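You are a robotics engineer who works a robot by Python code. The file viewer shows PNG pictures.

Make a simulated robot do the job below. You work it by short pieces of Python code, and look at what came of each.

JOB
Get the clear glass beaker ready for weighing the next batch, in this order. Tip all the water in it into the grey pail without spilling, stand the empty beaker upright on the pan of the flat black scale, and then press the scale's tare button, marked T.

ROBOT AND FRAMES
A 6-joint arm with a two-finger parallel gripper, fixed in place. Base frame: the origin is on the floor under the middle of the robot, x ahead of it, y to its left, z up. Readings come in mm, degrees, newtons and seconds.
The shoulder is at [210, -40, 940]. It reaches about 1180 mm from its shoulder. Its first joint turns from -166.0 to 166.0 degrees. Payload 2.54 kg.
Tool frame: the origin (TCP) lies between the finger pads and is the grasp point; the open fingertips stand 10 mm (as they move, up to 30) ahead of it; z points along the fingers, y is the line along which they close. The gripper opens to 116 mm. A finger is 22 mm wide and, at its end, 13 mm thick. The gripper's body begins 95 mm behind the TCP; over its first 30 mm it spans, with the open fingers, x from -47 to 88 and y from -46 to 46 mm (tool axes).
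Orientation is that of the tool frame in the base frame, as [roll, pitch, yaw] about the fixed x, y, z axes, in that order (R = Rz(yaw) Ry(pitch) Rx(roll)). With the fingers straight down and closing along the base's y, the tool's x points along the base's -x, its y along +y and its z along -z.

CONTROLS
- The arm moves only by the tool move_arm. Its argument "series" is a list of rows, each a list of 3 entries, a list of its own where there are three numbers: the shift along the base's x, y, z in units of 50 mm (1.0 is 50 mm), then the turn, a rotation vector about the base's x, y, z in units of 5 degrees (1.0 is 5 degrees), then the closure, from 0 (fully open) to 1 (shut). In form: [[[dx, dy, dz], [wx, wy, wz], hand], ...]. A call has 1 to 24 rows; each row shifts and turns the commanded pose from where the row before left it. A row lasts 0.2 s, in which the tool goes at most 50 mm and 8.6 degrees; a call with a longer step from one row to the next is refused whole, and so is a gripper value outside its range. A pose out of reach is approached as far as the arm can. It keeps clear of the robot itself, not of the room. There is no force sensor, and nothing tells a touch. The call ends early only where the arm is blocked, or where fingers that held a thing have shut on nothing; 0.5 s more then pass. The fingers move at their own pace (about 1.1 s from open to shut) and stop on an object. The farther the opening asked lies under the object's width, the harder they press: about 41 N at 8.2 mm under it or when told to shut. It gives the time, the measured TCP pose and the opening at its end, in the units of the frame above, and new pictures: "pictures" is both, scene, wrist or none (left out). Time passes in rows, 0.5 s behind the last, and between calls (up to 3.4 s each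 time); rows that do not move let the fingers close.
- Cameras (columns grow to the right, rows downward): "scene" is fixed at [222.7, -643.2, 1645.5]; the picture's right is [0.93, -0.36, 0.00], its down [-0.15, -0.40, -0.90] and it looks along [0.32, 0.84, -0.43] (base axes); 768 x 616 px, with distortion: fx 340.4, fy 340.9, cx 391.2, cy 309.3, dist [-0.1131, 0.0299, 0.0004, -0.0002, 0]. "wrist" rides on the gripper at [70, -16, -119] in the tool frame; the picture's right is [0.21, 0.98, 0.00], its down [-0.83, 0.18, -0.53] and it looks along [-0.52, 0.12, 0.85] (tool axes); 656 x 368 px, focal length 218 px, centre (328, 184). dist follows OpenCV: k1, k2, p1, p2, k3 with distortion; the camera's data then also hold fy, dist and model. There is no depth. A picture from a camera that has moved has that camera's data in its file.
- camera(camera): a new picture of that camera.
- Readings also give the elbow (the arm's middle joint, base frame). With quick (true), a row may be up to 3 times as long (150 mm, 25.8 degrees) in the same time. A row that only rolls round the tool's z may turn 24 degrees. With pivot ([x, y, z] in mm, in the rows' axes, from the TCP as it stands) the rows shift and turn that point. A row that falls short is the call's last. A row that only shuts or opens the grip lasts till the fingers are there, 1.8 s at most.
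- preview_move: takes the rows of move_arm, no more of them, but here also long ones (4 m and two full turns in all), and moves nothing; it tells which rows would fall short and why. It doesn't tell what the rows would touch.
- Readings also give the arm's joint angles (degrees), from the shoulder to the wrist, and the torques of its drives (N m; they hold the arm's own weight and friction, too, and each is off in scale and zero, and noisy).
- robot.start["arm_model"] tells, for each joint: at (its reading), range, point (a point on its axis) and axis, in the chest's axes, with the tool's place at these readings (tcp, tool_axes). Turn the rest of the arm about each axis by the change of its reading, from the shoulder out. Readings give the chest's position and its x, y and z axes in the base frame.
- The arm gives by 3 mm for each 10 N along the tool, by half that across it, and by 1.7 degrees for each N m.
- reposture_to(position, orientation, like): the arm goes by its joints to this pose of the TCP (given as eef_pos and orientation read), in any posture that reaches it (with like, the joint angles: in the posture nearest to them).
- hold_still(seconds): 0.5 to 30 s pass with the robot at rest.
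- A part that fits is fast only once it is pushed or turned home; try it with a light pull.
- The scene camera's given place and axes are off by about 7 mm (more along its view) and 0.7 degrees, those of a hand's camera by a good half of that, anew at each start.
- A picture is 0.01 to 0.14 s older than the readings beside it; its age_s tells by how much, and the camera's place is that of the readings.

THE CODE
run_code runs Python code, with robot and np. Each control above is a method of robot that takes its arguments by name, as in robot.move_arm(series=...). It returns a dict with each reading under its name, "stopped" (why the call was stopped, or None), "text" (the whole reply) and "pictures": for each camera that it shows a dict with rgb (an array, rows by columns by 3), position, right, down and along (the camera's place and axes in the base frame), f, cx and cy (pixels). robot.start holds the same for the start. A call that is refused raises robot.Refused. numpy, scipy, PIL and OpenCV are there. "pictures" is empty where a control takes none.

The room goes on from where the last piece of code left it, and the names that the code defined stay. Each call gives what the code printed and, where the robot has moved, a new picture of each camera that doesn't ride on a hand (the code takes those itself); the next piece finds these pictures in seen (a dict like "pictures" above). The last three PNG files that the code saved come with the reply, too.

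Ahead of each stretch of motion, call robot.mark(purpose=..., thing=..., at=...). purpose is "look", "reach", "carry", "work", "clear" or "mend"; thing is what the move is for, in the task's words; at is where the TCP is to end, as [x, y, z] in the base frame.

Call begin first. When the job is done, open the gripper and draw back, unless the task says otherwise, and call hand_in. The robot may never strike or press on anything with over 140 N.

Request:
begin()

```text
The code runs in /workdir/runs/start0.
clock: 0.0
eef_pos: [431.1, 230.9, 1415.9]
orientation: [-180.0, 0.0, -180.0]
grip_width: 116.0
joint angles: [-50.9, -4.1, 0.0, 45.4, 0.0, 89.9, 50.9]
joint torques: [0.52, -10.03, -0.1, -11.86, 0.03, 0.03, 0.13]
elbow: [189.9, -62.1, 1384.1]
chest position: [210.2, 0.6, 939.0]
chest axes: [[1.0, 0.0, -0.0006], [0.0, 1.0, -0.0002], [0.0006, 0.0002, 1.0]]
at 0 s; pictures: scene
```

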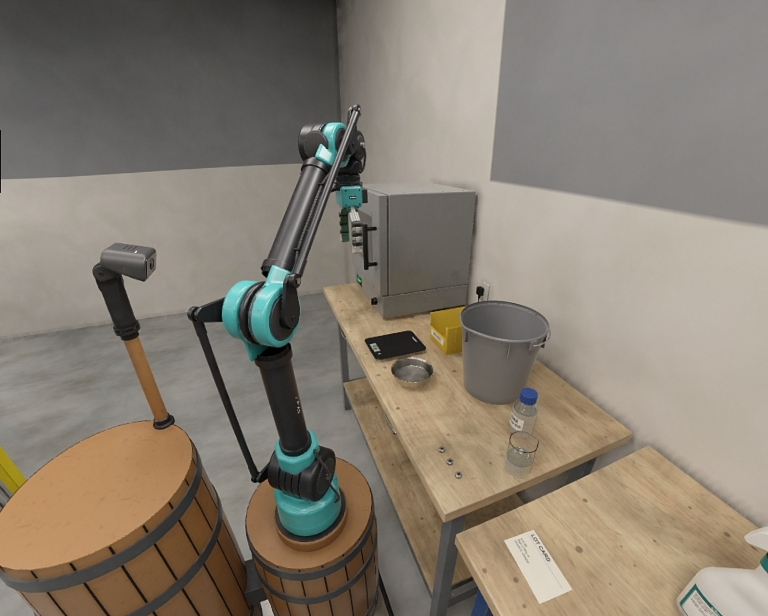

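```python
import cv2, json
from PIL import Image
print({k:v for k,v in robot.start.items() if k not in ('pictures',)})
w=robot.camera(camera='wrist'); s=robot.camera(camera='scene')
print(w['text'])
P=w['pictures']['wrist']; print({k:v for k,v in P.items() if k!='rgb'})
S=s['pictures']['scene']; print({k:v for k,v in S.items() if k!='rgb'})
Image.fromarray(P['rgb']).resize((1312,736),Image.LANCZOS).save('w0.png')
Image.fromarray(S['rgb']).crop((340,270,640,520)).resize((1200,1000),Image.LANCZOS).save('s0.png')
```

```text
{'stopped': None, 'text': 'clock: 0.0\neef_pos: [431.1, 230.9, 1415.9]\norientation: [-180.0, 0.0, -180.0]\ngrip_width: 116.0\njoint angles: [-50.9, -4.1, 0.0, 45.4, 0.0, 89.9, 50.9]\njoint torques: [0.52, -10.03, -0.1, -11.86, 0.03, 0.03, 0.13]\nelbow: [189.9, -62.1, 1384.1]\nchest position: [210.2, 0.6, 939.0]\nchest axes: [[1.0, 0.0, -0.0006], [0.0, 1.0, -0.0002], [0.0006, 0.0002, 1.0]]', 'clock': 0.0, 'eef_pos': [431.1, 230.9, 1415.9], 'orientation': [-180.0, 0.0, -180.0], 'grip_width': 116.0, 'joint angles': [-50.9, -4.1, 0.0, 45.4, 0.0, 89.9, 50.9], 'joint torques': [0.52, -10.03, -0.1, -11.86, 0.03, 0.03, 0.13], 'elbow': [189.9, -62.1, 1384.1], 'chest position': [210.2, 0.6, 939.0], 'chest axes': [[1.0, 0.0, -0.0006], [0.0, 1.0, -0.0002], [0.0006, 0.0002, 1.0]], 'arm_model': {'at': [-50.86, -4.08, 0.0, 45.41, 0.01, 89.93, 50.85], 'range': [[-164.0, 164.0], [-52.0, 84.0], [0.0, 0.0], [28.0, 167.0], [-164.0, 164.0], [-115.0, 115.0], [-172.0, 172.0]], 'point': [[-0.4, -40.2, -159.2], [-0.5, -40.2, 0.8], [-6.6, -47.6, 134.0], [-20.8, -64.9, 444.9], [156.6, 153.1, 722.2], [219.7, 230.7, 722.2], [219.8, 230.7, 657.2]], 'axis': [[0.0006, 0.0002, -1.0], [0.0, 0.0, 0.0], [0.0, 0.0, 0.0], [0.0, 0.0, 0.0], [0.6312, 0.7756, 0.0005], [-0.7756, 0.6312, -0.0001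], [0.0012, 0.0013, -1.0]], 'slides': [False, False, False, False, False, False, False], 'tcp': [220.0, 231.0, 477.2], 'tool_axes': [[-1.0, -0.0001, -0.0012], [-0.0001, 1.0, 0.0013], [0.0012, 0.0013, -1.0]]}}
taken
{'position': array([ 361.6,  215.1, 1534.9]), 'right': array([-0.2148,  0.9767,  0.0014]), 'down': array([0.8254, 0.1807, 0.5349]), 'along': array([ 0.5221,  0.1161, -0.8449]), 'f': 218.4, 'cx': 328.0, 'cy': 184.0, 'age_s': 0.116}
{'position': array([ 222.7, -643.2, 1645.5]), 'right': array([ 0.9337, -0.3582,  0.    ]), 'down': array([-0.1543, -0.4022, -0.9024]), 'along': array([ 0.3232,  0.8426, -0.4308]), 'f': 340.4, 'cx': 391.2, 'cy': 309.3, 'fy': 340.9, 'dist': array([-0.1131,  0.0299,  0.0004, -0.0002,  0.    ]), 'model': 'radial', 'age_s': 0.118}
at 0 s; pictures: w0.png, s0.png
```

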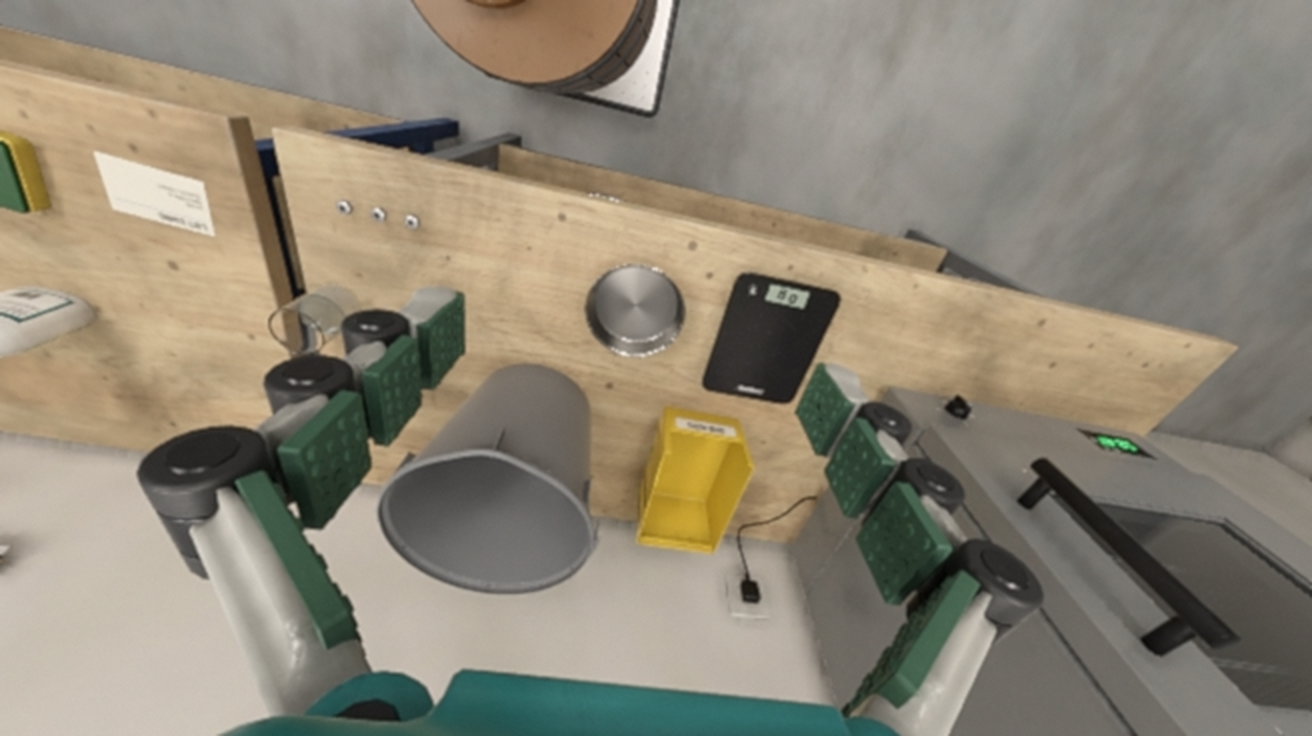

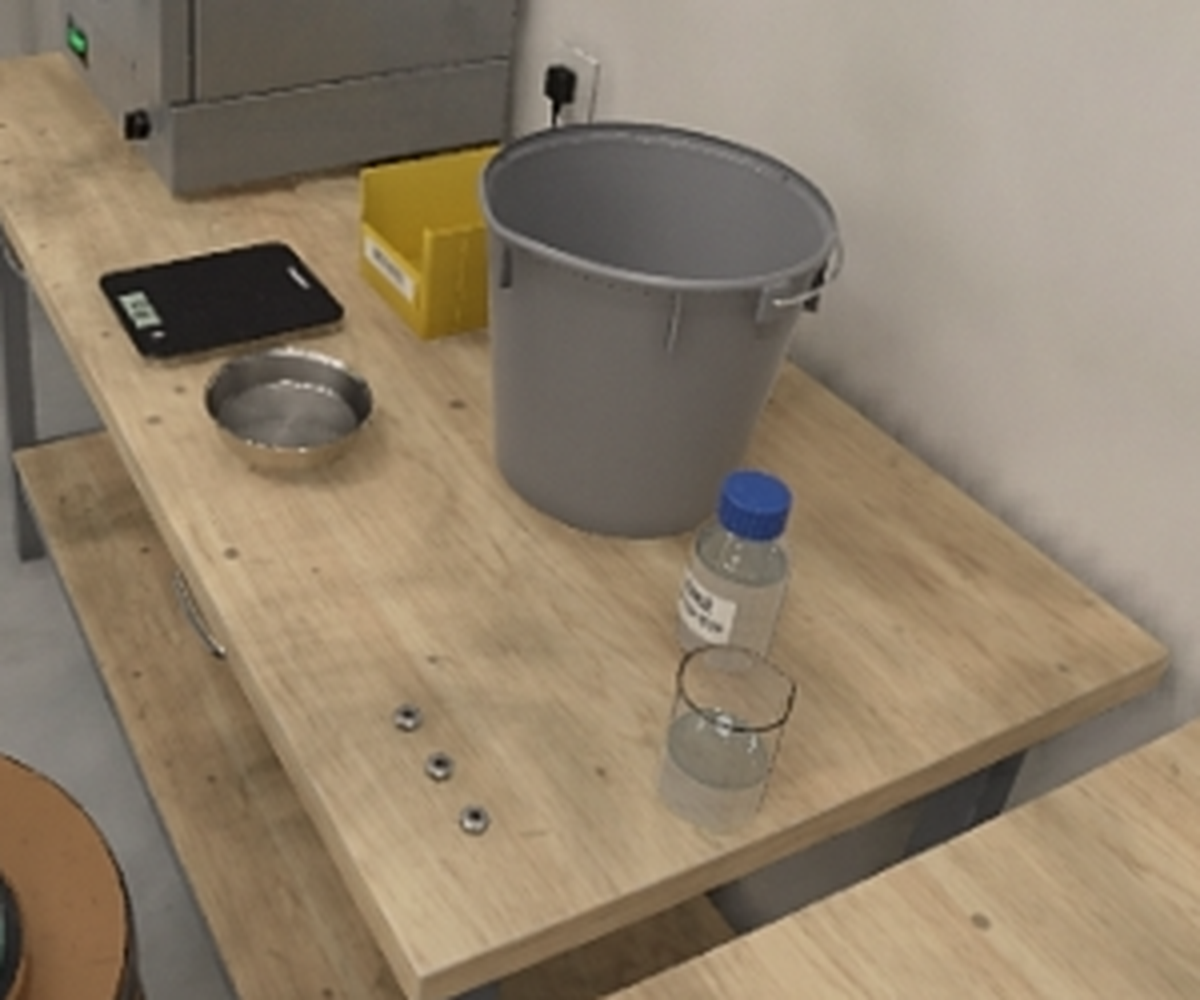

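```python
from scipy.spatial.transform import Rotation as Rot
W0=P; S0=S
def ray(C,u,v):
    if 'dist' in C:
        K=np.array([[C['f'],0,C['cx']],[0,C['fy'],C['cy']],[0,0,1]])
        x,y=cv2.undistortPointsIter(np.array([[[u,v]]],float),K,np.array(C['dist']),None,None,(3,100,1e-9))[0,0]
    else: x,y=(u-C['cx'])/C['f'],(v-C['cy'])/C['f']
    d=np.array(C['right'])*x+np.array(C['down'])*y+np.array(C['along'])
    return np.array(C['position']),d/np.linalg.norm(d)
def proj(C,p):
    p=np.atleast_2d(np.array(p,float))-C['position']
    z=p@C['along']; x=p@C['right']/z; y=p@C['down']/z
    if 'dist' in C:
        k1,k2,p1,p2,k3=C['dist']; r2=x*x+y*y; k=1+k1*r2+k2*r2*r2
        x,y=x*k+2*p1*x*y+p2*(r2+2*x*x), y*k+p1*(r2+2*y*y)+2*p2*x*y
    return np.stack([x*C['f']+C['cx'],y*C.get('fy',C['f'])+C['cy']],1)
def onz(C,u,v,z):
    o,d=ray(C,u,v); return o+d*(z-o[2])/d[2]
def tri(*obs):
    A=np.zeros((3,3));b=np.zeros(3);rs=[ray(*o) for o in obs]
    for o,d in rs:
        M=np.eye(3)-np.outer(d,d);A+=M;b+=M@o
    p=np.linalg.solve(A,b)
    return p.round(1),[round(float(np.linalg.norm(np.cross(p-o,d))),1) for o,d in rs]
def crop(C,box,k,name,pts=None):
    x0,y0,x1,y1=box
    im=np.array(Image.fromarray(C['rgb']).crop(box).resize(((x1-x0)*k,(y1-y0)*k),Image.BICUBIC)).copy()
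    if pts is not None:
        for u,v in proj(C,pts):
            if abs(u)<5000 and abs(v)<5000: cv2.circle(im,(int(round((u-x0+.5)*k-.5)),int(round((v-y0+.5)*k-.5))),1,(255,0,0),-1)
    Image.fromarray(im).save(name)
sc=lambda x,y:(S0,340+(x+.5)/4-.5,270+(y+.5)/4-.5)
wc=lambda x,y:(W0,(x+.5)/2-.5,(y+.5)/2-.5)
for n,a,b in [('nut1',(474,819),(344,207)),('nut2',(439,766),(379,214)),('nut3',(407,716),(412,221)),('corner',(420,980),(273,128)),('scale lcd',(140,310),(787,296)),('button',(158,334),(753,290)),('logo',(299,277),(751,390)),('knob',(137,125),(958,407)),('plug',(560,85),(750,590)),('beakerrim',(737,688),(306,322))]:
    print(n,tri(sc(*a),wc(*b)))
crop(S0,(490,375,560,485),10,'a.png')
crop(W0,(120,130,220,200),10,'b.png')
crop(W0,(335,120,435,215),10,'c.png')
```

```text
nut1 (array([ 582.8, -171.2,  914.6]), [1.0, 1.0])
nut2 (array([ 582.7, -126.2,  914.1]), [1.2, 1.2])
nut3 (array([582.4, -82. , 915.4]), [1.3, 1.3])
corner (array([ 503.5, -249.3,  905.2]), [0.5, 0.5])
scale lcd (array([573.6, 461.9, 925.2]), [2.2, 2.2])
button (array([573.8, 407.7, 929.6]), [2.2, 2.2])
logo (array([750.2, 466.9, 922.9]), [2.1, 2.1])
knob (array([677.4, 780.8, 976.6]), [2.5, 2.5])
plug (array([1132.1,  573.8, 1042.2]), [0.9, 0.9])
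beakerrim (array([ 737.6, -203.2,  991.1]), [8.9, 8.9])
at 0 s; pictures: a.png, b.png, c.png
```

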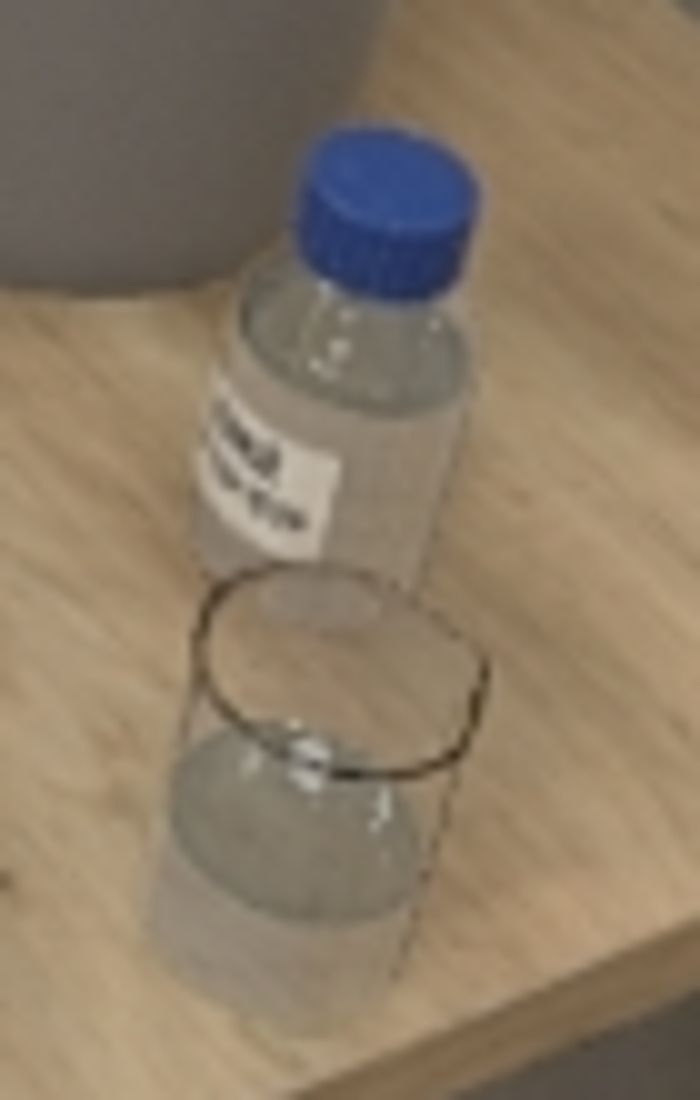

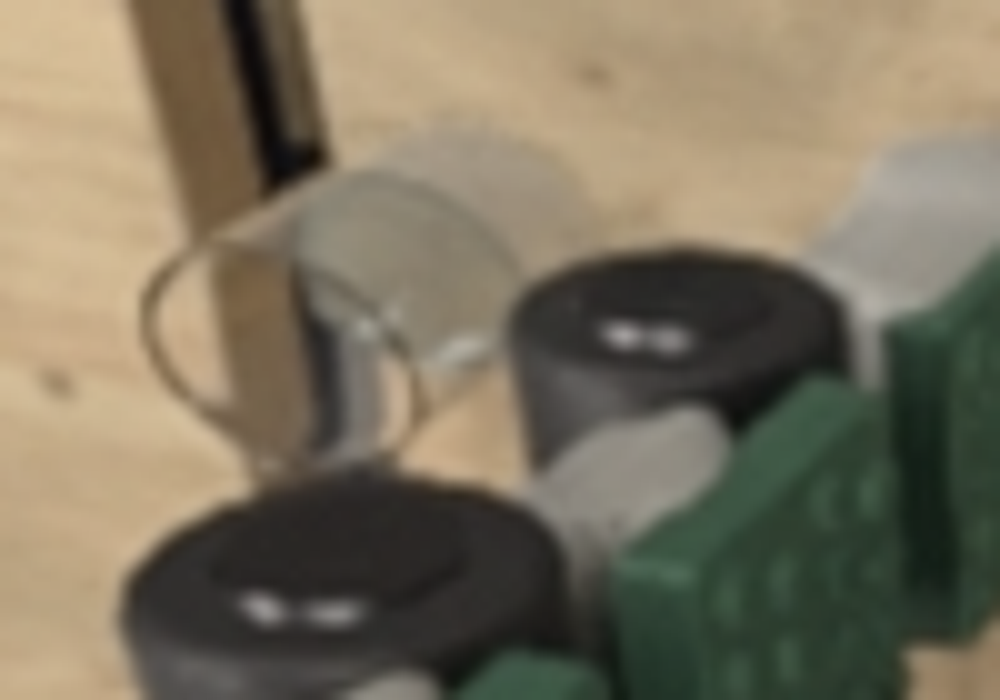

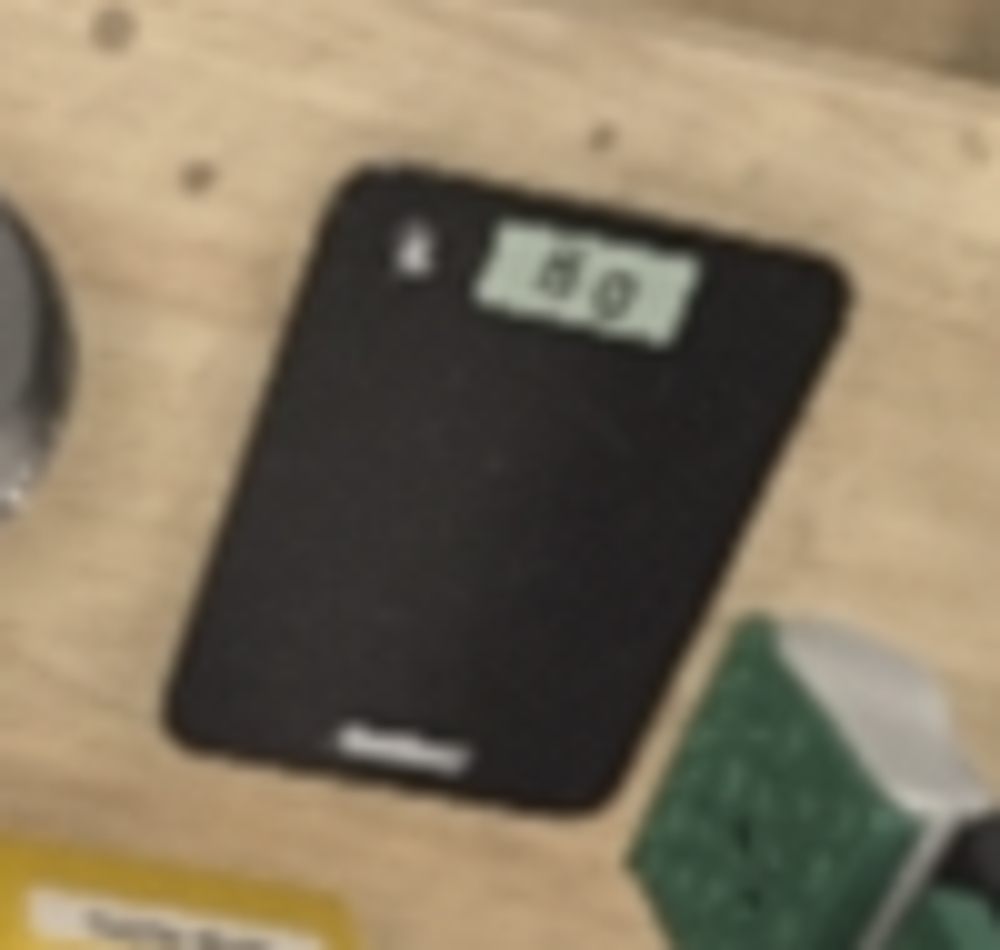

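```python
from scipy.optimize import least_squares
def cp(C,o,k,pts): return [(C,o[0]+(x+.5)/k-.5,o[1]+(y+.5)/k-.5) for x,y in pts]
def fitcirc(obs,x0,fixz=None):
    def res(p):
        z=p[2] if fixz is None else fixz
        return [np.linalg.norm(onz(*o,z)[:2]-p[:2])-p[3] for o in obs]
    r=least_squares(res,x0); return r.x.round(1),np.round(r.fun,1)
a=cp(S0,(490,375),10,[(195,650),(215,595),(280,567),(350,572),(400,595),(225,720),(290,762),(370,777),(440,765),(465,740)])
b=cp(W0,(120,130),10,[(148,320),(165,275),(205,245),(260,248),(330,280),(390,335),(420,395),(405,440),(175,385),(210,418)])
print('rim',fitcirc(a+b,[737,-203,991,35]))
print('spout',tri(cp(S0,(490,375),10,[(488,665)])[0],cp(W0,(120,130),10,[(268,482)])[0]))
a=cp(S0,(490,375),10,[(170,805),(195,865),(260,910),(330,923),(395,905),(420,855),(205,745)])
b=cp(W0,(120,130),10,[(298,240),(320,195),(380,172),(450,198),(505,255),(520,290)])
print('water',fitcirc(a+b,[737,-203,950,35]))
a=cp(S0,(490,375),10,[(148,925),(185,990),(250,1028),(320,1035),(378,1010)])
b=cp(W0,(120,130),10,[(420,132),(480,122),(545,150),(590,205)])
print('base',fitcirc(a+b,[737,-203,950,35]))
a=[sc(*p) for p in [(482,190),(500,152),(550,130),(620,123),(700,135),(780,165),(830,208),(836,245),(800,275),(740,288),(660,285),(580,268),(510,232)]]
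b=[wc(*p) for p in [(380,510),(392,478),(430,458),(490,452),(550,478),(590,515),(592,545),(570,575),(510,591),(450,581),(400,552)]]
print('pail',fitcirc(a+b,[850,100,1150,130]))
a=[sc(*p) for p in [(497,470),(530,505),(580,528),(640,537),(690,528)]]
b=[wc(*p) for p in [(500,370),(530,364),(565,375),(586,398)]]
print('pailbase',fitcirc(a+b,[850,100,905,100]),fitcirc(a+b,[850,100,905,100],907))
a=cp(S0,(490,375),10,[(195,540),(215,585),(270,620),(330,630),(390,615),(415,585)])
print('bottle base',fitcirc(a,[800,-100,907,30],907))
for z in (1040,1050,1060,1070): print(z,onz(*cp(S0,(490,375),10,[(392,180)])[0],z))
for p in [(350,150),(870,262),(605,825),(150,745)]: print('scale',onz(*cp(W0,(335,120),10,[p])[0],925))
a=[sc(*p) for p in [(206,400),(240,360),(290,349),(345,365),(373,402),(345,440),(290,452),(230,435)]]
b=[wc(*p) for p in [(586,310),(600,278),(636,265),(672,282),(685,315),(670,345),(635,357),(598,340)]]
print('dish',fitcirc(a+b,[650,250,940,70]))
print('other table',tri(cp(S0,(0,0),1,[(457,535)])[0],wc(230,118)), tri(cp(S0,(0,0),1,[(504,540)])[0],wc(204,182)),tri(cp(S0,(0,0),1,[(533,530)])[0],wc(215,235)))
```

```text
rim (array([ 738.5, -206.2, 1001.8,   34.3]), array([-0.5, -0.3,  0.3,  1.2,  0.4,  1.2,  0.7, -0.4,  0.5,  0. , -0.5,
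       -1.2,  0.9,  0.6, -0.7, -1.1,  0.2, -0.6, -0.1, -0.7]))
spout (array([ 779.1, -219. , 1000.5]), [2.1, 2.1])
water (array([ 738.2, -206.8,  946.6,   30.9]), array([-0. ,  0.2, -0.3, -0.6,  0.4,  0.7,  0. , -0.1, -1.1,  1.3,  0.8,
       -0.6, -0.6]))
base (array([ 739.5, -207.2,  904.9,   31.7]), array([-0.5, -0.4, -0.4, -0.4,  0.6, -0.4,  1.1,  1.1, -0.7]))
pail (array([ 885.1,  105.8, 1164.8,  137.8]), array([-3.5, -3.1,  0.8,  5.9,  2.8,  0.2, -0.8,  1.2,  1.7,  1.2, -0.6,
        0.7, -0.9, -2.3, -0.2,  0.2,  6.3, -1.9,  1.3, -2.1, -2. , -2. ,
       -2.1, -0.9]))
pailbase (array([883.2, 106.1, 910.3,  99.9]), array([ 0.9,  0.2, -0.6, -0. ,  0.6, -0.7,  0.2,  0.2, -0.7])) (array([ 883.6,  107.1, -344.2,   97.9]), array([ 1.4, -0.5, -1.7, -0.7,  0.9,  1. ,  0.6, -0.1, -0.7]))
bottle base (array([ 836.5, -101.1,  916.5,   32.1]), array([-0.7,  0.8,  0.4, -0.7, -0.5,  0.6]))
1040 [ 841.86721405  -95.99673688 1040.        ]
1050 [ 831.64149623 -105.03395015 1050.        ]
1060 [ 821.41577841 -114.07116341 1060.        ]
1070 [ 811.19006059 -123.10837667 1070.        ]
scale [547.49064162 379.93040712 925.        ]
scale [547.26145856 542.04334249 925.        ]
scale [761.2366773  543.48930892 925.        ]
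scale [762.34164929 379.28845108 925.        ]
dish (array([639.8, 245. , 946.9,  73.8]), array([-2.2, -1.7,  3.9,  0.9,  0.2,  0.6,  1.7, -0.4, -1.3,  0.7,  1.9,
       -0.1, -0.3, -0.7, -1.1, -1.9]))
other table (array([ 504.9, -300.9,  903.6]), [1.8, 1.8]) (array([ 591. , -352.1,  908.8]), [0.9, 0.9]) (array([ 663.9, -359.4,  908.8]), [0.4, 0.4])
at 0 s; pictures: none, as the robot has not moved
```

```python
D=np.radians
SH=np.array([209.8,-39.6,939.8]); L1=445.2; L2=394.8; L3=100.; L4=245.
def Rz(a): return Rot.from_euler('z',a,degrees=True).as_matrix()
def Ry(a): return Rot.from_euler('y',a,degrees=True).as_matrix()
def Rx(a): return Rot.from_euler('x',a,degrees=True).as_matrix()
T0=np.array([[0,0,1],[0,1,0],[-1,0,0.]])  # tool at j4=j5=j6=0: z radial, x down
def fk(q):
    j1,j2,j3,j4,j5,j6=q; B=Rz(-j1)
    e=SH+B@np.array([L1*np.sin(D(j2)),0,L1*np.cos(D(j2))]); p4=e+B@np.array([L2*np.sin(D(j3)),0,L2*np.cos(D(j3))]); w=p4+B[:,0]*L3
    R=B@Rx(j4)@Ry(j5)@Rx(j6)@T0
    return w+R[:,2]*L4,R,e,p4,w
def ik(p,R,flip=False):
    w=p-R[:,2]*L4-SH; az=np.degrees(np.arctan2(w[1],w[0])); r=np.hypot(w[0],w[1])-L3; h=w[2]; d=np.hypot(r,h)
    c=(L1**2+d*d-L2**2)/(2*L1*d)
    j2=np.degrees(np.arctan2(r,h)-np.arccos(c)) if abs(c)<=1 else np.nan
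    j3=np.degrees(np.arctan2(r-L1*np.sin(D(j2)),h-L1*np.cos(D(j2))))
    a,b,c=Rot.from_matrix(Rz(az).T@R@T0.T).as_euler('XYX',degrees=True)
    if flip: a=(a+360)%360-180; c=(c+360)%360-180; b=-b
    return np.array([-az,j2,j3,a,b,c])
def Rof(o): return Rot.from_euler('xyz',o,degrees=True).as_matrix()
def Rg(az,t): return Rz(az)@Ry(t)@Rx(180)@T0   # camera on top
print(ik(np.array(robot.start['eef_pos']),Rof(robot.start['orientation'])).round(1))
BK=np.array([738.5,-206.5,905.]); SP=-17.5; PAIL=np.array([885,106,1165.])
np.set_printoptions(suppress=True,linewidth=160)
for t in (20,30):
  for dl in (15,30,45,60,75):
    g=SP+dl; G=BK+[0,0,55]; R0=Rg(g,t)
    print('t',t,'delta',dl,'grasp',ik(G,R0).round(0))
    for ph in (0,20,40,60,80):
        qs=[]
        for th in (0,60,90,120):
            Rb=Rz(ph)@Ry(th); R=Rb@Rg(dl,t); p=PAIL+[0,0,30]-Rb@np.array([42,0,41.])
            qs.append(ik(p,R).round(0))
        print('   ph',ph,*[q.astype(int) for q in qs])
print('spray',onz(*wc(90,315),905),onz(*wc(60,292),905),'sponge',onz(*wc(45,205),905),onz(*wc(30,140),905))
```

```text
12                  157                   78] [                  -9 -9223372036854775808 -9223372036854775808                   -5                  166                   90] [                 -12 -9223372036854775808 -9223372036854775808                  -50                  176                   73]
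t 30 delta 15 grasp [ 26.   0. 140.  35.  38. 138.]
   ph 0 [-12  -5 106   5  30 174] [  -8   19   77   13   89 -179] [  -7   45   62   19  118 -173] [                  -6 -9223372036854775808 -9223372036854775808                   33                  145                 -156]
   ph 20 [ -1  -2 106  44  44 127] [ -7  22  76  12  94 160] [                  -9 -9223372036854775808 -9223372036854775808                    8                  122                  167] [                 -10 -9223372036854775808 -9223372036854775808                    9                  151                  176]
   ph 40 [  6   6 106  57  65 105] [ -6  26  74  10  98 139] [                 -11 -9223372036854775808 -9223372036854775808                   -3                  123                  146] [                 -15 -9223372036854775808 -9223372036854775808                  -18                  150                  144]
   ph 60 [  9  16 103  60  85  93] [ -6  31  71   7 101 119] [                 -14 -9223372036854775808 -9223372036854775808                  -14                  121                  126] [                 -19 -9223372036854775808 -9223372036854775808                  -39                  142                  119]
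   ph 80 [  9  27  99  59 102  83] [ -7  36  68   3 103  99] [                 -16 -9223372036854775808 -9223372036854775808                  -23                  115                  107] [                 -23 -9223372036854775808 -9223372036854775808                  -51                  131                  103]
t 30 delta 30 grasp [ 33.   4. 140.  51.  53. 116.]
   ph 0 [ -5  -4 106  36  38 137] [ -4  19  80  26  92 169] [  -3   41   69   31  118 -177] [                  -3 -9223372036854775808 -9223372036854775808                   50                  142                 -152]
   ph 20 [  4   3 106  54  59 110] [ -3  25  77  24 101 150] [                  -5 -9223372036854775808 -9223372036854775808                   21                  126                  164] [                  -7 -9223372036854775808 -9223372036854775808                   31                  152                 -174]
   ph 40 [  8  12 104  59  80  96] [ -3  32  73  19 108 131] [                  -8 -9223372036854775808 -9223372036854775808                    8                  131                  143] [                 -12 -9223372036854775808 -9223372036854775808                    0                  156                  151]
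   ph 60 [  9  23 101  60  98  86] [ -4  39  68  12 113 112] [                 -11 -9223372036854775808 -9223372036854775808                   -7                  131                  121] [                 -16 -9223372036854775808 -9223372036854775808                  -32                  152                  117]
   ph 80 [  7  35  94  57 113  76] [ -6  49  59   4 116  92] [                 -15 -9223372036854775808 -9223372036854775808                  -20                  127                  100] [                 -21 -9223372036854775808 -9223372036854775808                  -50                  142                   95]
t 30 delta 45 grasp [ 38.   9. 139.  58.  69. 103.]
   ph 0 [  1   0 106  51  53 116] [  0  21  83  38  98 159] [  0  38  76  45 120 180] [   0   56   70   65  138 -149]
   ph 20 [  6   9 105  59  74 100] [  0  29  79  34 109 142] [ -2  51  65  35 131 163] [                  -4 -9223372036854775808 -9223372036854775808                   54                  152                 -162]
   ph 40 [  8  19 102  60  93  88] [ -1  38  74  27 119 125] [                  -6 -9223372036854775808 -9223372036854775808                   20                  139                  142] [                  -9 -9223372036854775808 -9223372036854775808                   26                  162                  168]
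   ph 60 [  8  30  97  58 110  78] [ -4  50  64  17 125 105] [                  -9 -9223372036854775808 -9223372036854775808                    0                  142                  117] [                 -14 -9223372036854775808 -9223372036854775808                  -22                  162                  117]
   ph 80 [  5  42  89  53 124  67] [                  -7 -9223372036854775808 -9223372036854775808                    4                  129                   85] [                 -13 -9223372036854775808 -9223372036854775808                  -19                  140                   92] [                 -18 -9223372036854775808 -9223372036854775808                  -52                  153                   85]
t 30 delta 60 grasp [ 40.  15. 137.  60.  83.  94.]
   ph 0 [  4   6 106  57  68 104] [  3  24  88  50 105 152] [  3  37  83  59 122 178] [   3   47   84   80  133 -146]
   ph 20 [  7  16 103  60  88  91] [  2  33  82  44 119 138] [  0  49  74  51 137 166] [                  -1 -9223372036854775808 -9223372036854775808                   76                  149                 -151]
   ph 40 [  8  26  99  59 105  81] [  0  44  75  35 130 121] [                  -4 -9223372036854775808 -9223372036854775808                   36                  148                  146] [                  -6 -9223372036854775808 -9223372036854775808                   64                  163                 -164]
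   ph 60 [  6  37  93  55 120  70] [                  -3 -9223372036854775808 -9223372036854775808                   20                  138                  101] [                  -8 -9223372036854775808 -9223372036854775808                    9                  154                  116] [                 -11 -9223372036854775808 -9223372036854775808                    2                  173                  133]
   ph 80 [  2  50  83  47 133  57] [                  -7 -9223372036854775808 -9223372036854775808                    2                  141                   76] [                 -13 -9223372036854775808 -9223372036854775808                  -22                  152                   82] [                 -16 -9223372036854775808 -9223372036854775808                  -64                  164                   66]
t 30 delta 75 grasp [ 40.  21. 134.  60.  96.  86.]
   ph 0 [  6  13 104  60  82  95] [  5  27  92  61 113 147] [  4  36  91  74 124 179] [   4   43   94   94  127 -144]
   ph 20 [  7  23 101  59 100  84] [  3  38  86  55 128 136] [  1  48  82  69 140 172] [   0   55   84   95  143 -143]
   ph 40 [  6  33  95  56 116  73] [  0  50  76  45 141 121] [                  -3 -9223372036854775808 -9223372036854775808                   58                  155                  158] [                  -4 -9223372036854775808 -9223372036854775808                   99                  159                 -139]
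   ph 60 [  3  44  87  49 130  61] [                  -4 -9223372036854775808 -9223372036854775808                   25                  151                   97] [                  -7 -9223372036854775808 -9223372036854775808                   26                  166                  124] [                  -9 -9223372036854775808 -9223372036854775808                  118                  173                 -119]
   ph 80 [ -1  58  75  37 141  44] [                  -9 -9223372036854775808 -9223372036854775808                   -5                  154                   63] [                 -12 -9223372036854775808 -9223372036854775808                  -34                  164                   63] [                 -14 -9223372036854775808 -9223372036854775808                 -110                  171                   13]
spray [ 844.66657145 -594.68685664  905.        ] [ 810.92231984 -621.65339859  905.        ] sponge [ 670.72193383 -578.30497275  905.        ] [ 584.32739356 -556.00439135  905.        ]
at 0 s; pictures: none, as the robot has not moved
```

```python
crop(S0,(280,90,400,270),6,'a.png')
crop(S0,(490,515,590,610),9,'b.png')
```

```text
at 0 s; pictures: a.png, b.png
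```

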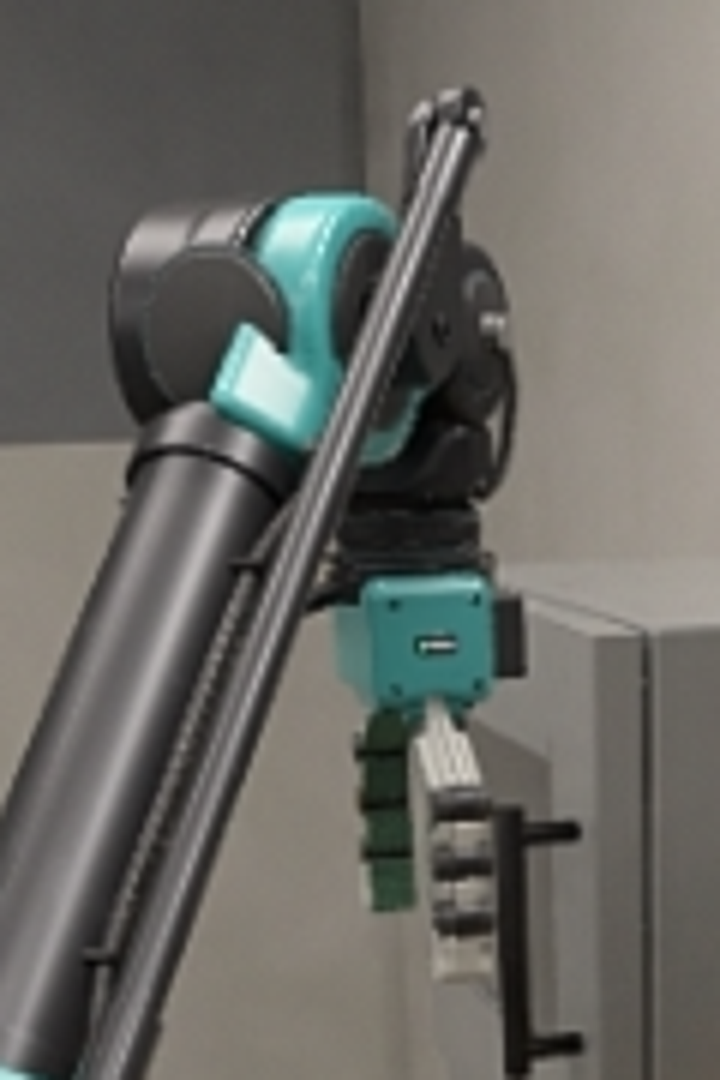

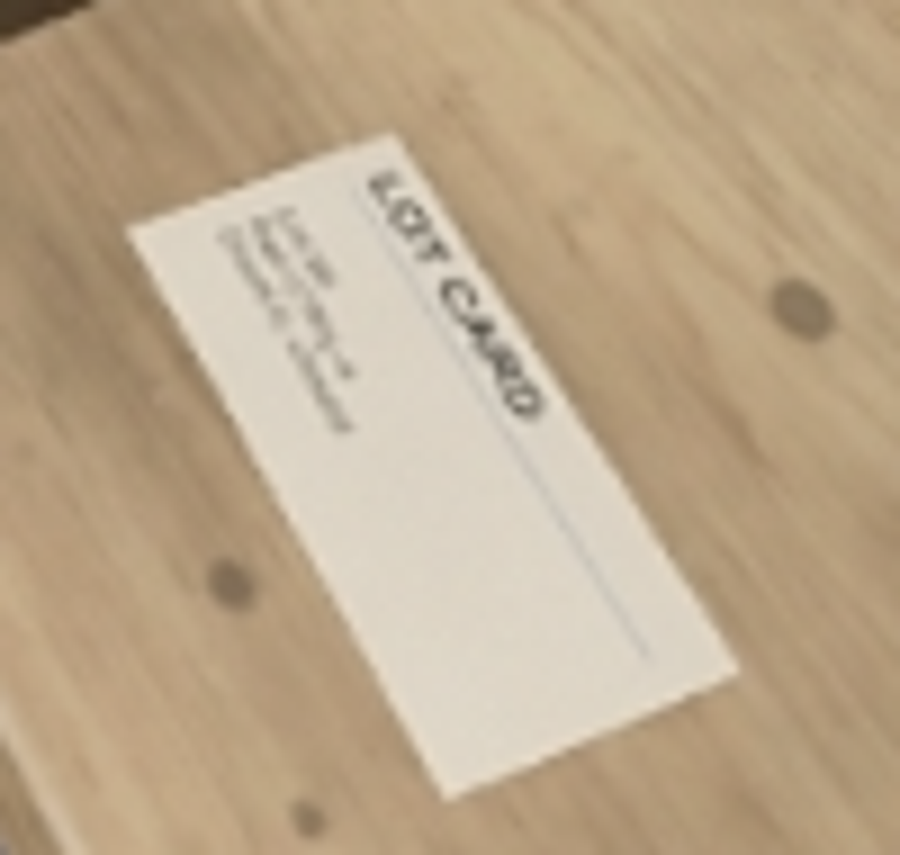

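```python
from scipy.spatial.transform import Slerp
def Ru(az,t): return Rz(az)@Ry(t)@T0   # camera underneath
TILT=35; DL=60; GAZ=SP+DL
G=BK+[0,0,55]; RG=Ru(GAZ,TILT)
print('grasp',ik(G,RG).round(0),'pre',ik(G-110*RG[:,2],RG).round(0))
for ph in (-45,-55,-70):
    for th in (0,30,60,90,115):
        Rb=Rz(ph)@Ry(th); R=Rb@Ru(DL,TILT); p=PAIL+[0,0,30]-Rb@np.array([42,0,41.])
        print(ph,th,ik(p,R).round(0),fk(ik(p,R))[4].round(0))
print('scale',ik(np.array([675,461,980.]),Ru(40,TILT)).round(0),'T',ik(np.array([574,408,955.]),Ru(40,85)).round(0))
cmd={'p':np.array(robot.start['eef_pos']),'R':Rof(robot.start['orientation']),'h':0.}
def rows_of(poses):
    p,R=cmd['p'],cmd['R']; rows=[]
    for q,Q,h in poses:
        rows.append([((q-p)/50).tolist(),(Rot.from_matrix(Q@R.T).as_rotvec(degrees=True)/5).tolist(),float(h)]); p,R=q,Q
    return rows
def stats(poses):
    r=rows_of(poses); print('n',len(r),'step',[round(np.linalg.norm(a[0])*50) for a in r],'turn',[round(float(np.linalg.norm(a[1])*5),1) for a in r])
    q=np.array([ik(p,R) for p,R,h in poses]); print('qmin',q.min(0).round(0),'qmax',q.max(0).round(0))
def go(poses,pictures='both'):
    r=robot.move_arm(series=rows_of(poses),pictures=pictures) if pictures else robot.move_arm(series=rows_of(poses))
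    cmd['p'],cmd['R'],cmd['h']=poses[-1]
    print(r['text']); print('stopped',r['stopped'],'err',(np.array(r['eef_pos'])-cmd['p']).round(1),Rot.from_matrix(Rof(r['orientation'])@cmd['R'].T).as_rotvec(degrees=True).round(2))
    return r
def ease(n,a=.25,b=.3):
    t=(np.arange(n)+.5)/n; v=np.minimum(1,np.minimum(t/a if a else 1,(1-t)/b if b else 1))*np.ones(n); return np.cumsum(v)/v.sum()
def bez(P,s):
    from math import comb
    P=np.array(P,float); n=len(P)-1; u=np.linspace(0,1,400)
    C=sum(comb(n,i)*((1-u)**(n-i)*u**i)[:,None]*P[i] for i in range(n+1))
    L=np.r_[0,np.cumsum(np.linalg.norm(np.diff(C,axis=0),axis=1))]; L/=L[-1]
    return np.stack([np.interp(s,L,C[:,k]) for k in range(3)],1)
def sl(A,B,s): return Slerp([0,1],Rot.from_matrix([A,B]))(np.clip(s,0,1)).as_matrix()
PRE=G-105*RG[:,2]
s=ease(22)
ps=bez([cmd['p'],[540,60,1320],PRE-120*RG[:,2],PRE],s); Rs=sl(cmd['R'],RG,s/0.95)
path1=[(p,R,0.15 if i>10 else 0) for i,(p,R) in enumerate(zip(ps,Rs))]
stats(path1); print(robot.preview_move(series=rows_of(path1))['text'])
R0=cmd['R']; pts=[cmd['p']+R0@np.array([x,y,z]) for x in(-47,88) for y in (-46,46) for z in (-95,-125)]+[cmd['p']+R0@np.array([0,0,z]) for z in (0,-245)]
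crop(S0,(280,90,400,270),6,'a.png',pts)
```

```text
grasp [ 38.  13. 134.  55.  83. -85.] pre [ 49.   7. 124.  55.  91. -91.]
-45 0 [-15.  -2. 103.  -0.  35.   0.] [ 661.   84. 1295.]
-45 30 [-8.  2. 95. 28. 52. -3.] [ 710.   35. 1352.]
-45 60 [-1.  9. 92. 48. 72.  4.] [ 773.  -28. 1368.]
-45 90 [ 4. 17. 94. 66. 88. 19.] [ 832.  -87. 1337.]
-45 115 [  7.  23. 100.  83.  97.  37.] [ 868. -123. 1282.]
-55 0 [-20.  -1. 103. -20.  38.  25.] [ 661.  123. 1295.]
-55 30 [-12.   1.  95.  17.  47.  13.] [ 700.   67. 1352.]
-55 60 [-4.  6. 92. 44. 63. 13.] [ 751.   -6. 1368.]
-55 90 [ 3. 13. 95. 65. 79. 24.] [ 800.  -75. 1337.]
-55 115 [  7.  18. 102.  83.  86.  38.] [ 829. -117. 1282.]
-70 0 [-25.   4. 103. -40.  48.  51.] [ 673.  180. 1295.]
-70 30 [-18.   2.  95.  -3.  45.  42.] [ 697.  116. 1352.]
-70 60 [-8.  4. 92. 34. 51. 31.] [ 727.   32. 1368.]
-70 90 [ 1.  7. 96. 63. 63. 32.] [ 756.  -47. 1337.]
-70 115 [  6.  11. 104.  82.  70.  40.] [ 773.  -95. 1282.]
scale [-50.  11. 130. -14.  36.  17.] T [-51.  13. 116.  -1.  85.  11.]
n 22 step [4, 12, 20, 28, 36, 44, 44, 44, 44, 44, 44, 44, 44, 44, 44, 43, 37, 30, 23, 17, 10, 3] turn [0.4, 1.2, 2.0, 2.9, 3.7, 4.5, 4.5, 4.5, 4.5, 4.5, 4.5, 4.5, 4.5, 4.5, 4.5, 4.4, 3.8, 3.1, 1.9, 0.0, 0.0, 0.0]
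qmin [-50. -30.  46.  -2.  70. -92.] qmax [ 51.   7. 124.  55.  93.  50.]
every row is in reach
at 0 s; pictures: scene, a.png
```

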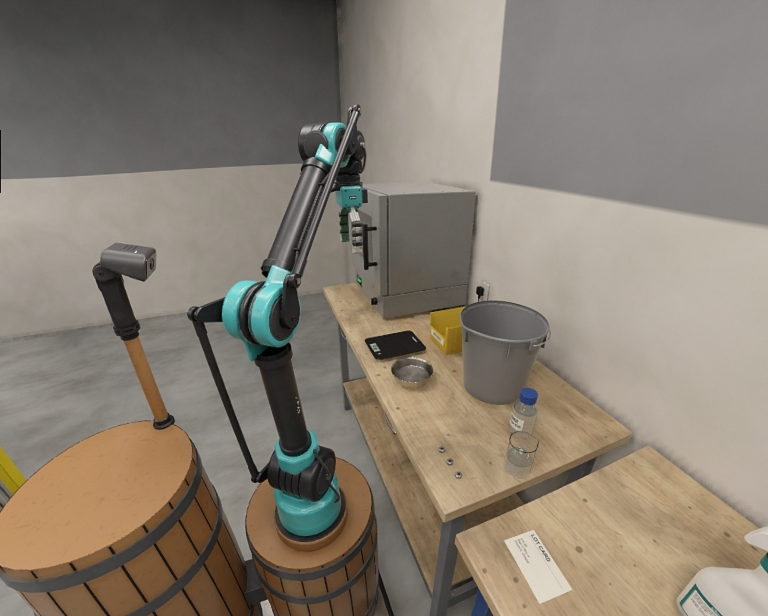

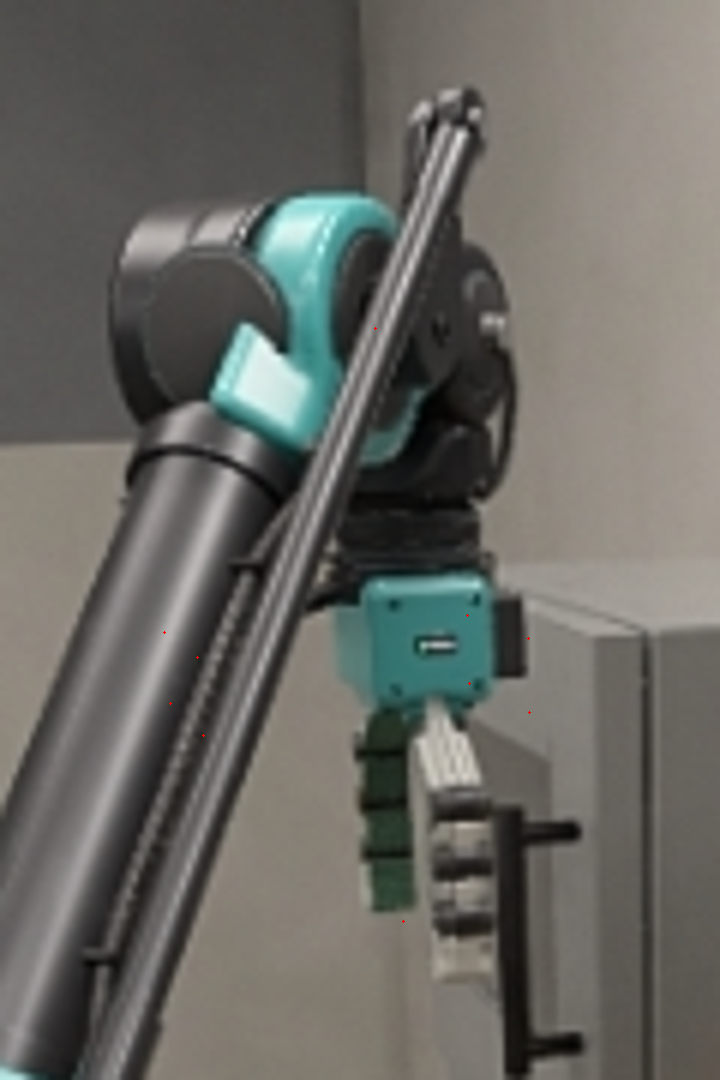

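```python
robot.mark(purpose='reach',thing='clear glass beaker',at=G.tolist())
r=go(path1)
W1=r['pictures']['wrist']; S1=r['pictures']['scene']; r1=r
def circ(c,rad,n=60,R=np.eye(3)): a=np.linspace(0,2*np.pi,n,endpoint=False); return np.array(c)+np.c_[rad*np.cos(a),rad*np.sin(a),0*a]@R.T
pts=np.r_[circ(BK,32),circ(BK+[0,0,96],34)]
crop(W1,(0,0,656,368),2,'a.png',pts)
crop(S1,(380,330,580,530),5,'b.png',pts)
```

```text
clock: 5.3
eef_pos: [673.5, -263.2, 1019.2]
orientation: [179.8, 54.9, -137.9]
grip_width: 98.5
joint angles: [48.6, 6.5, 0.0, 124.0, 54.9, 90.9, -90.5]
joint torques: [0.18, -17.46, 0.04, -13.78, 1.51, -0.03, 0.12]
elbow: [243.7, -75.8, 1380.7]
joints allow a turn about the tool's z of: [260.0, -80.0]
chest position: [210.5, -1.0, 939.9]
chest axes: [[1.0, 0.0, -0.0007], [0.0, 1.0, 0.0009], [0.0007, -0.0009, 1.0]]
stopped None err [-1.6  1.4 -1. ] [ 0.02  0.15 -0.24]
at 5 s; pictures: scene, a.png, b.png
```

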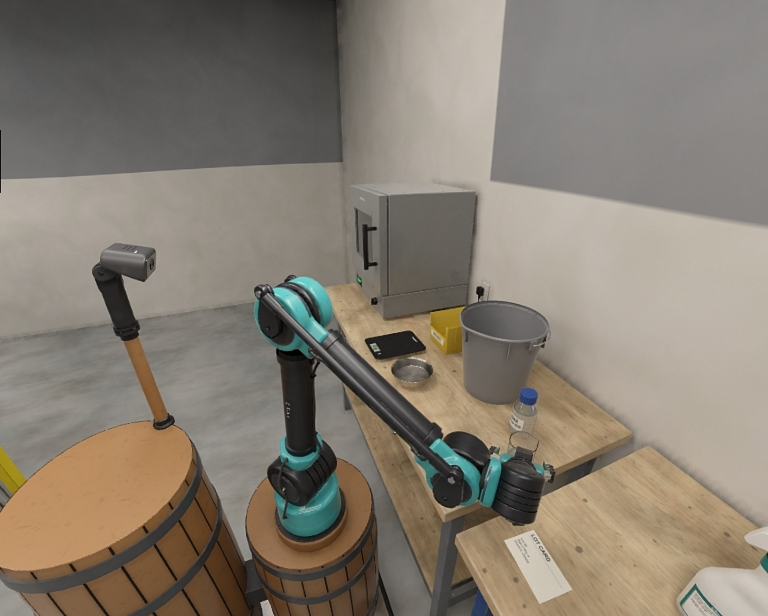

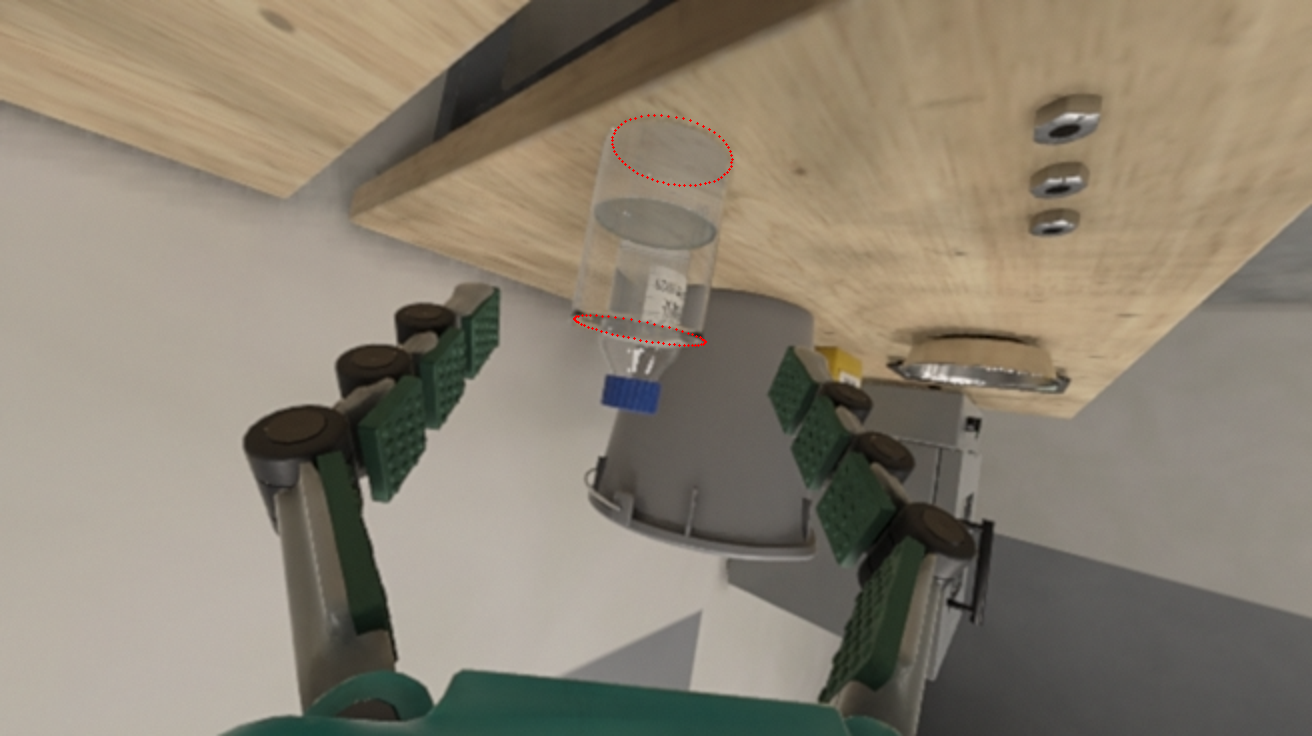

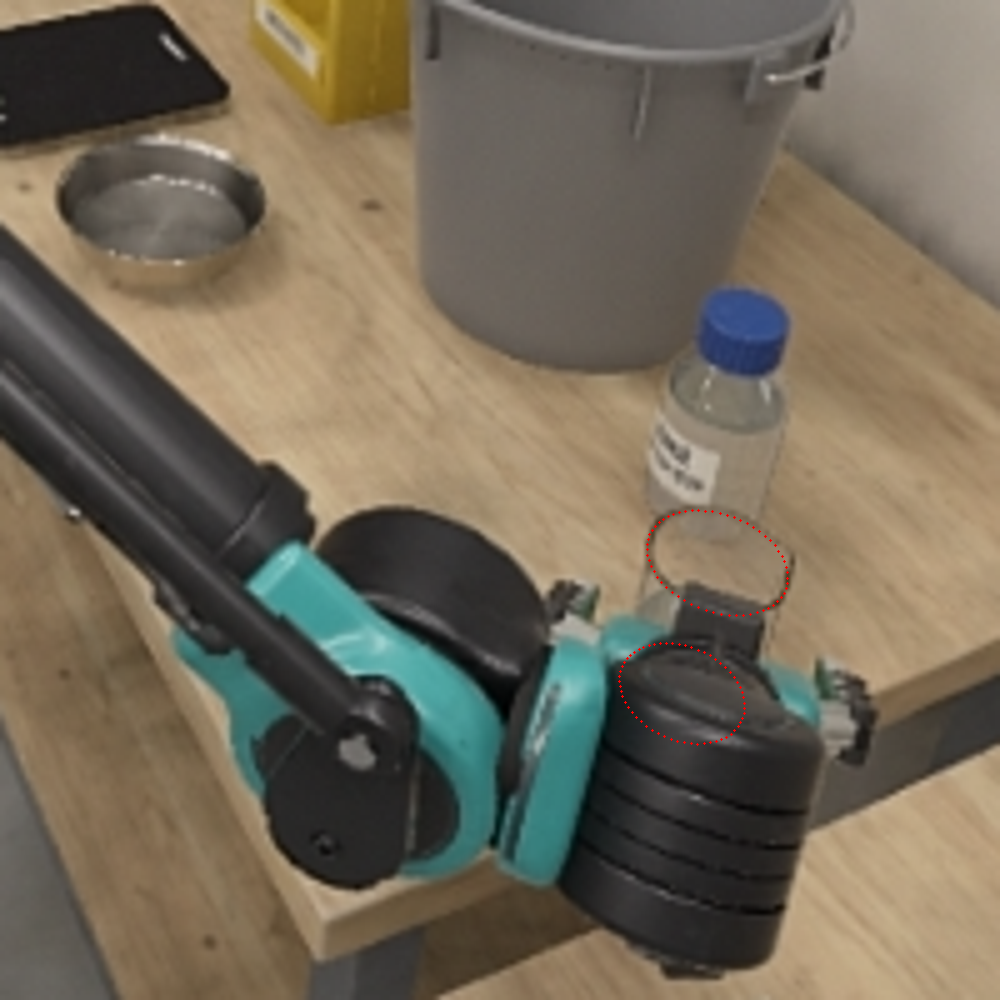

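```python
def toolray(C,r,u,v):
    o,d=ray(C,u,v); R=Rof(r['orientation']); return R.T@(o-np.array(r['eef_pos'])),R.T@d
def onx(C,r,x,y,X):
    o,d=toolray(C,r,(x+.5)/2-.5,(y+.5)/2-.5); return (o+d*(X-o[0])/d[0]).round(1)
for n,(x,y,X) in dict(Ltip=(499,288,11),Lp1base=(470,322,11),Lp2base=(430,368,11),Lp3base=(372,432,11),Rtip=(791,346,11),Rp1base=(810,392,11),Ltip2=(498,343,-11),Rtip2=(768,392,-11)).items(): print(n,onx(W1,r1,x,y,X))
for n,(x,y,X) in dict(Ltip=(464,293,11),Rtip=(819,364,11),Ltip2=(464,351,-11),Rtip2=(796,410,-11)).items(): print('open',n,onx(W0,robot.start,x,y,X))
w1=lambda x,y:(W1,(x+.5)/2-.5,(y+.5)/2-.5)
for n,a,b,c in [('nut1',(474,819),(344,207),(1066,130)),('nut2',(439,766),(379,214),(1059,187)),('nut3',(407,716),(412,221),(1053,229))]:
    print(n,tri(sc(*a),wc(*b),w1(*c)),tri(wc(*b),w1(*c)))
print('cap',tri(cp(S0,(490,375),10,[(392,180)])[0],w1(629,409)))
pts=np.r_[circ(PAIL,136,120)]
crop(W1,(260,40,420,290),5,'a.png',pts)
```

```text
Ltip [ 11.  -51.3   2.9]
Lp1base [ 11.  -51.7 -20.1]
Lp2base [ 11.  -52.2 -42.2]
Lp3base [ 11. -53. -63.]
Rtip [11.  41.6  3.1]
Rp1base [ 11.   39.8 -23.2]
Ltip2 [-11.  -52.4   7.4]
Rtip2 [-11.   42.9   8. ]
open Ltip [ 11.  -58.4  -3.3]
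open Rtip [11.  48.6 -4.4]
open Ltip2 [-11.  -60.2   0.6]
open Rtip2 [-11.   51.6   1.1]
nut1 (array([ 582.8, -171.4,  914.1]), [1.2, 0.7, 0.6]) (array([ 582.3, -171.5,  913.6]), [0.1, 0.1])
nut2 (array([ 582.8, -126.3,  913.3]), [1.5, 1.0, 0.7]) (array([ 582.3, -126.6,  912.7]), [0.2, 0.2])
nut3 (array([582.9, -82.2, 914.1]), [1.7, 1.3, 0.8]) (array([582.4, -82.7, 913.3]), [0.5, 0.5])
cap (array([ 834.7, -102.7, 1047.3]), [0.3, 0.3])
at 5 s; pictures: a.png
```

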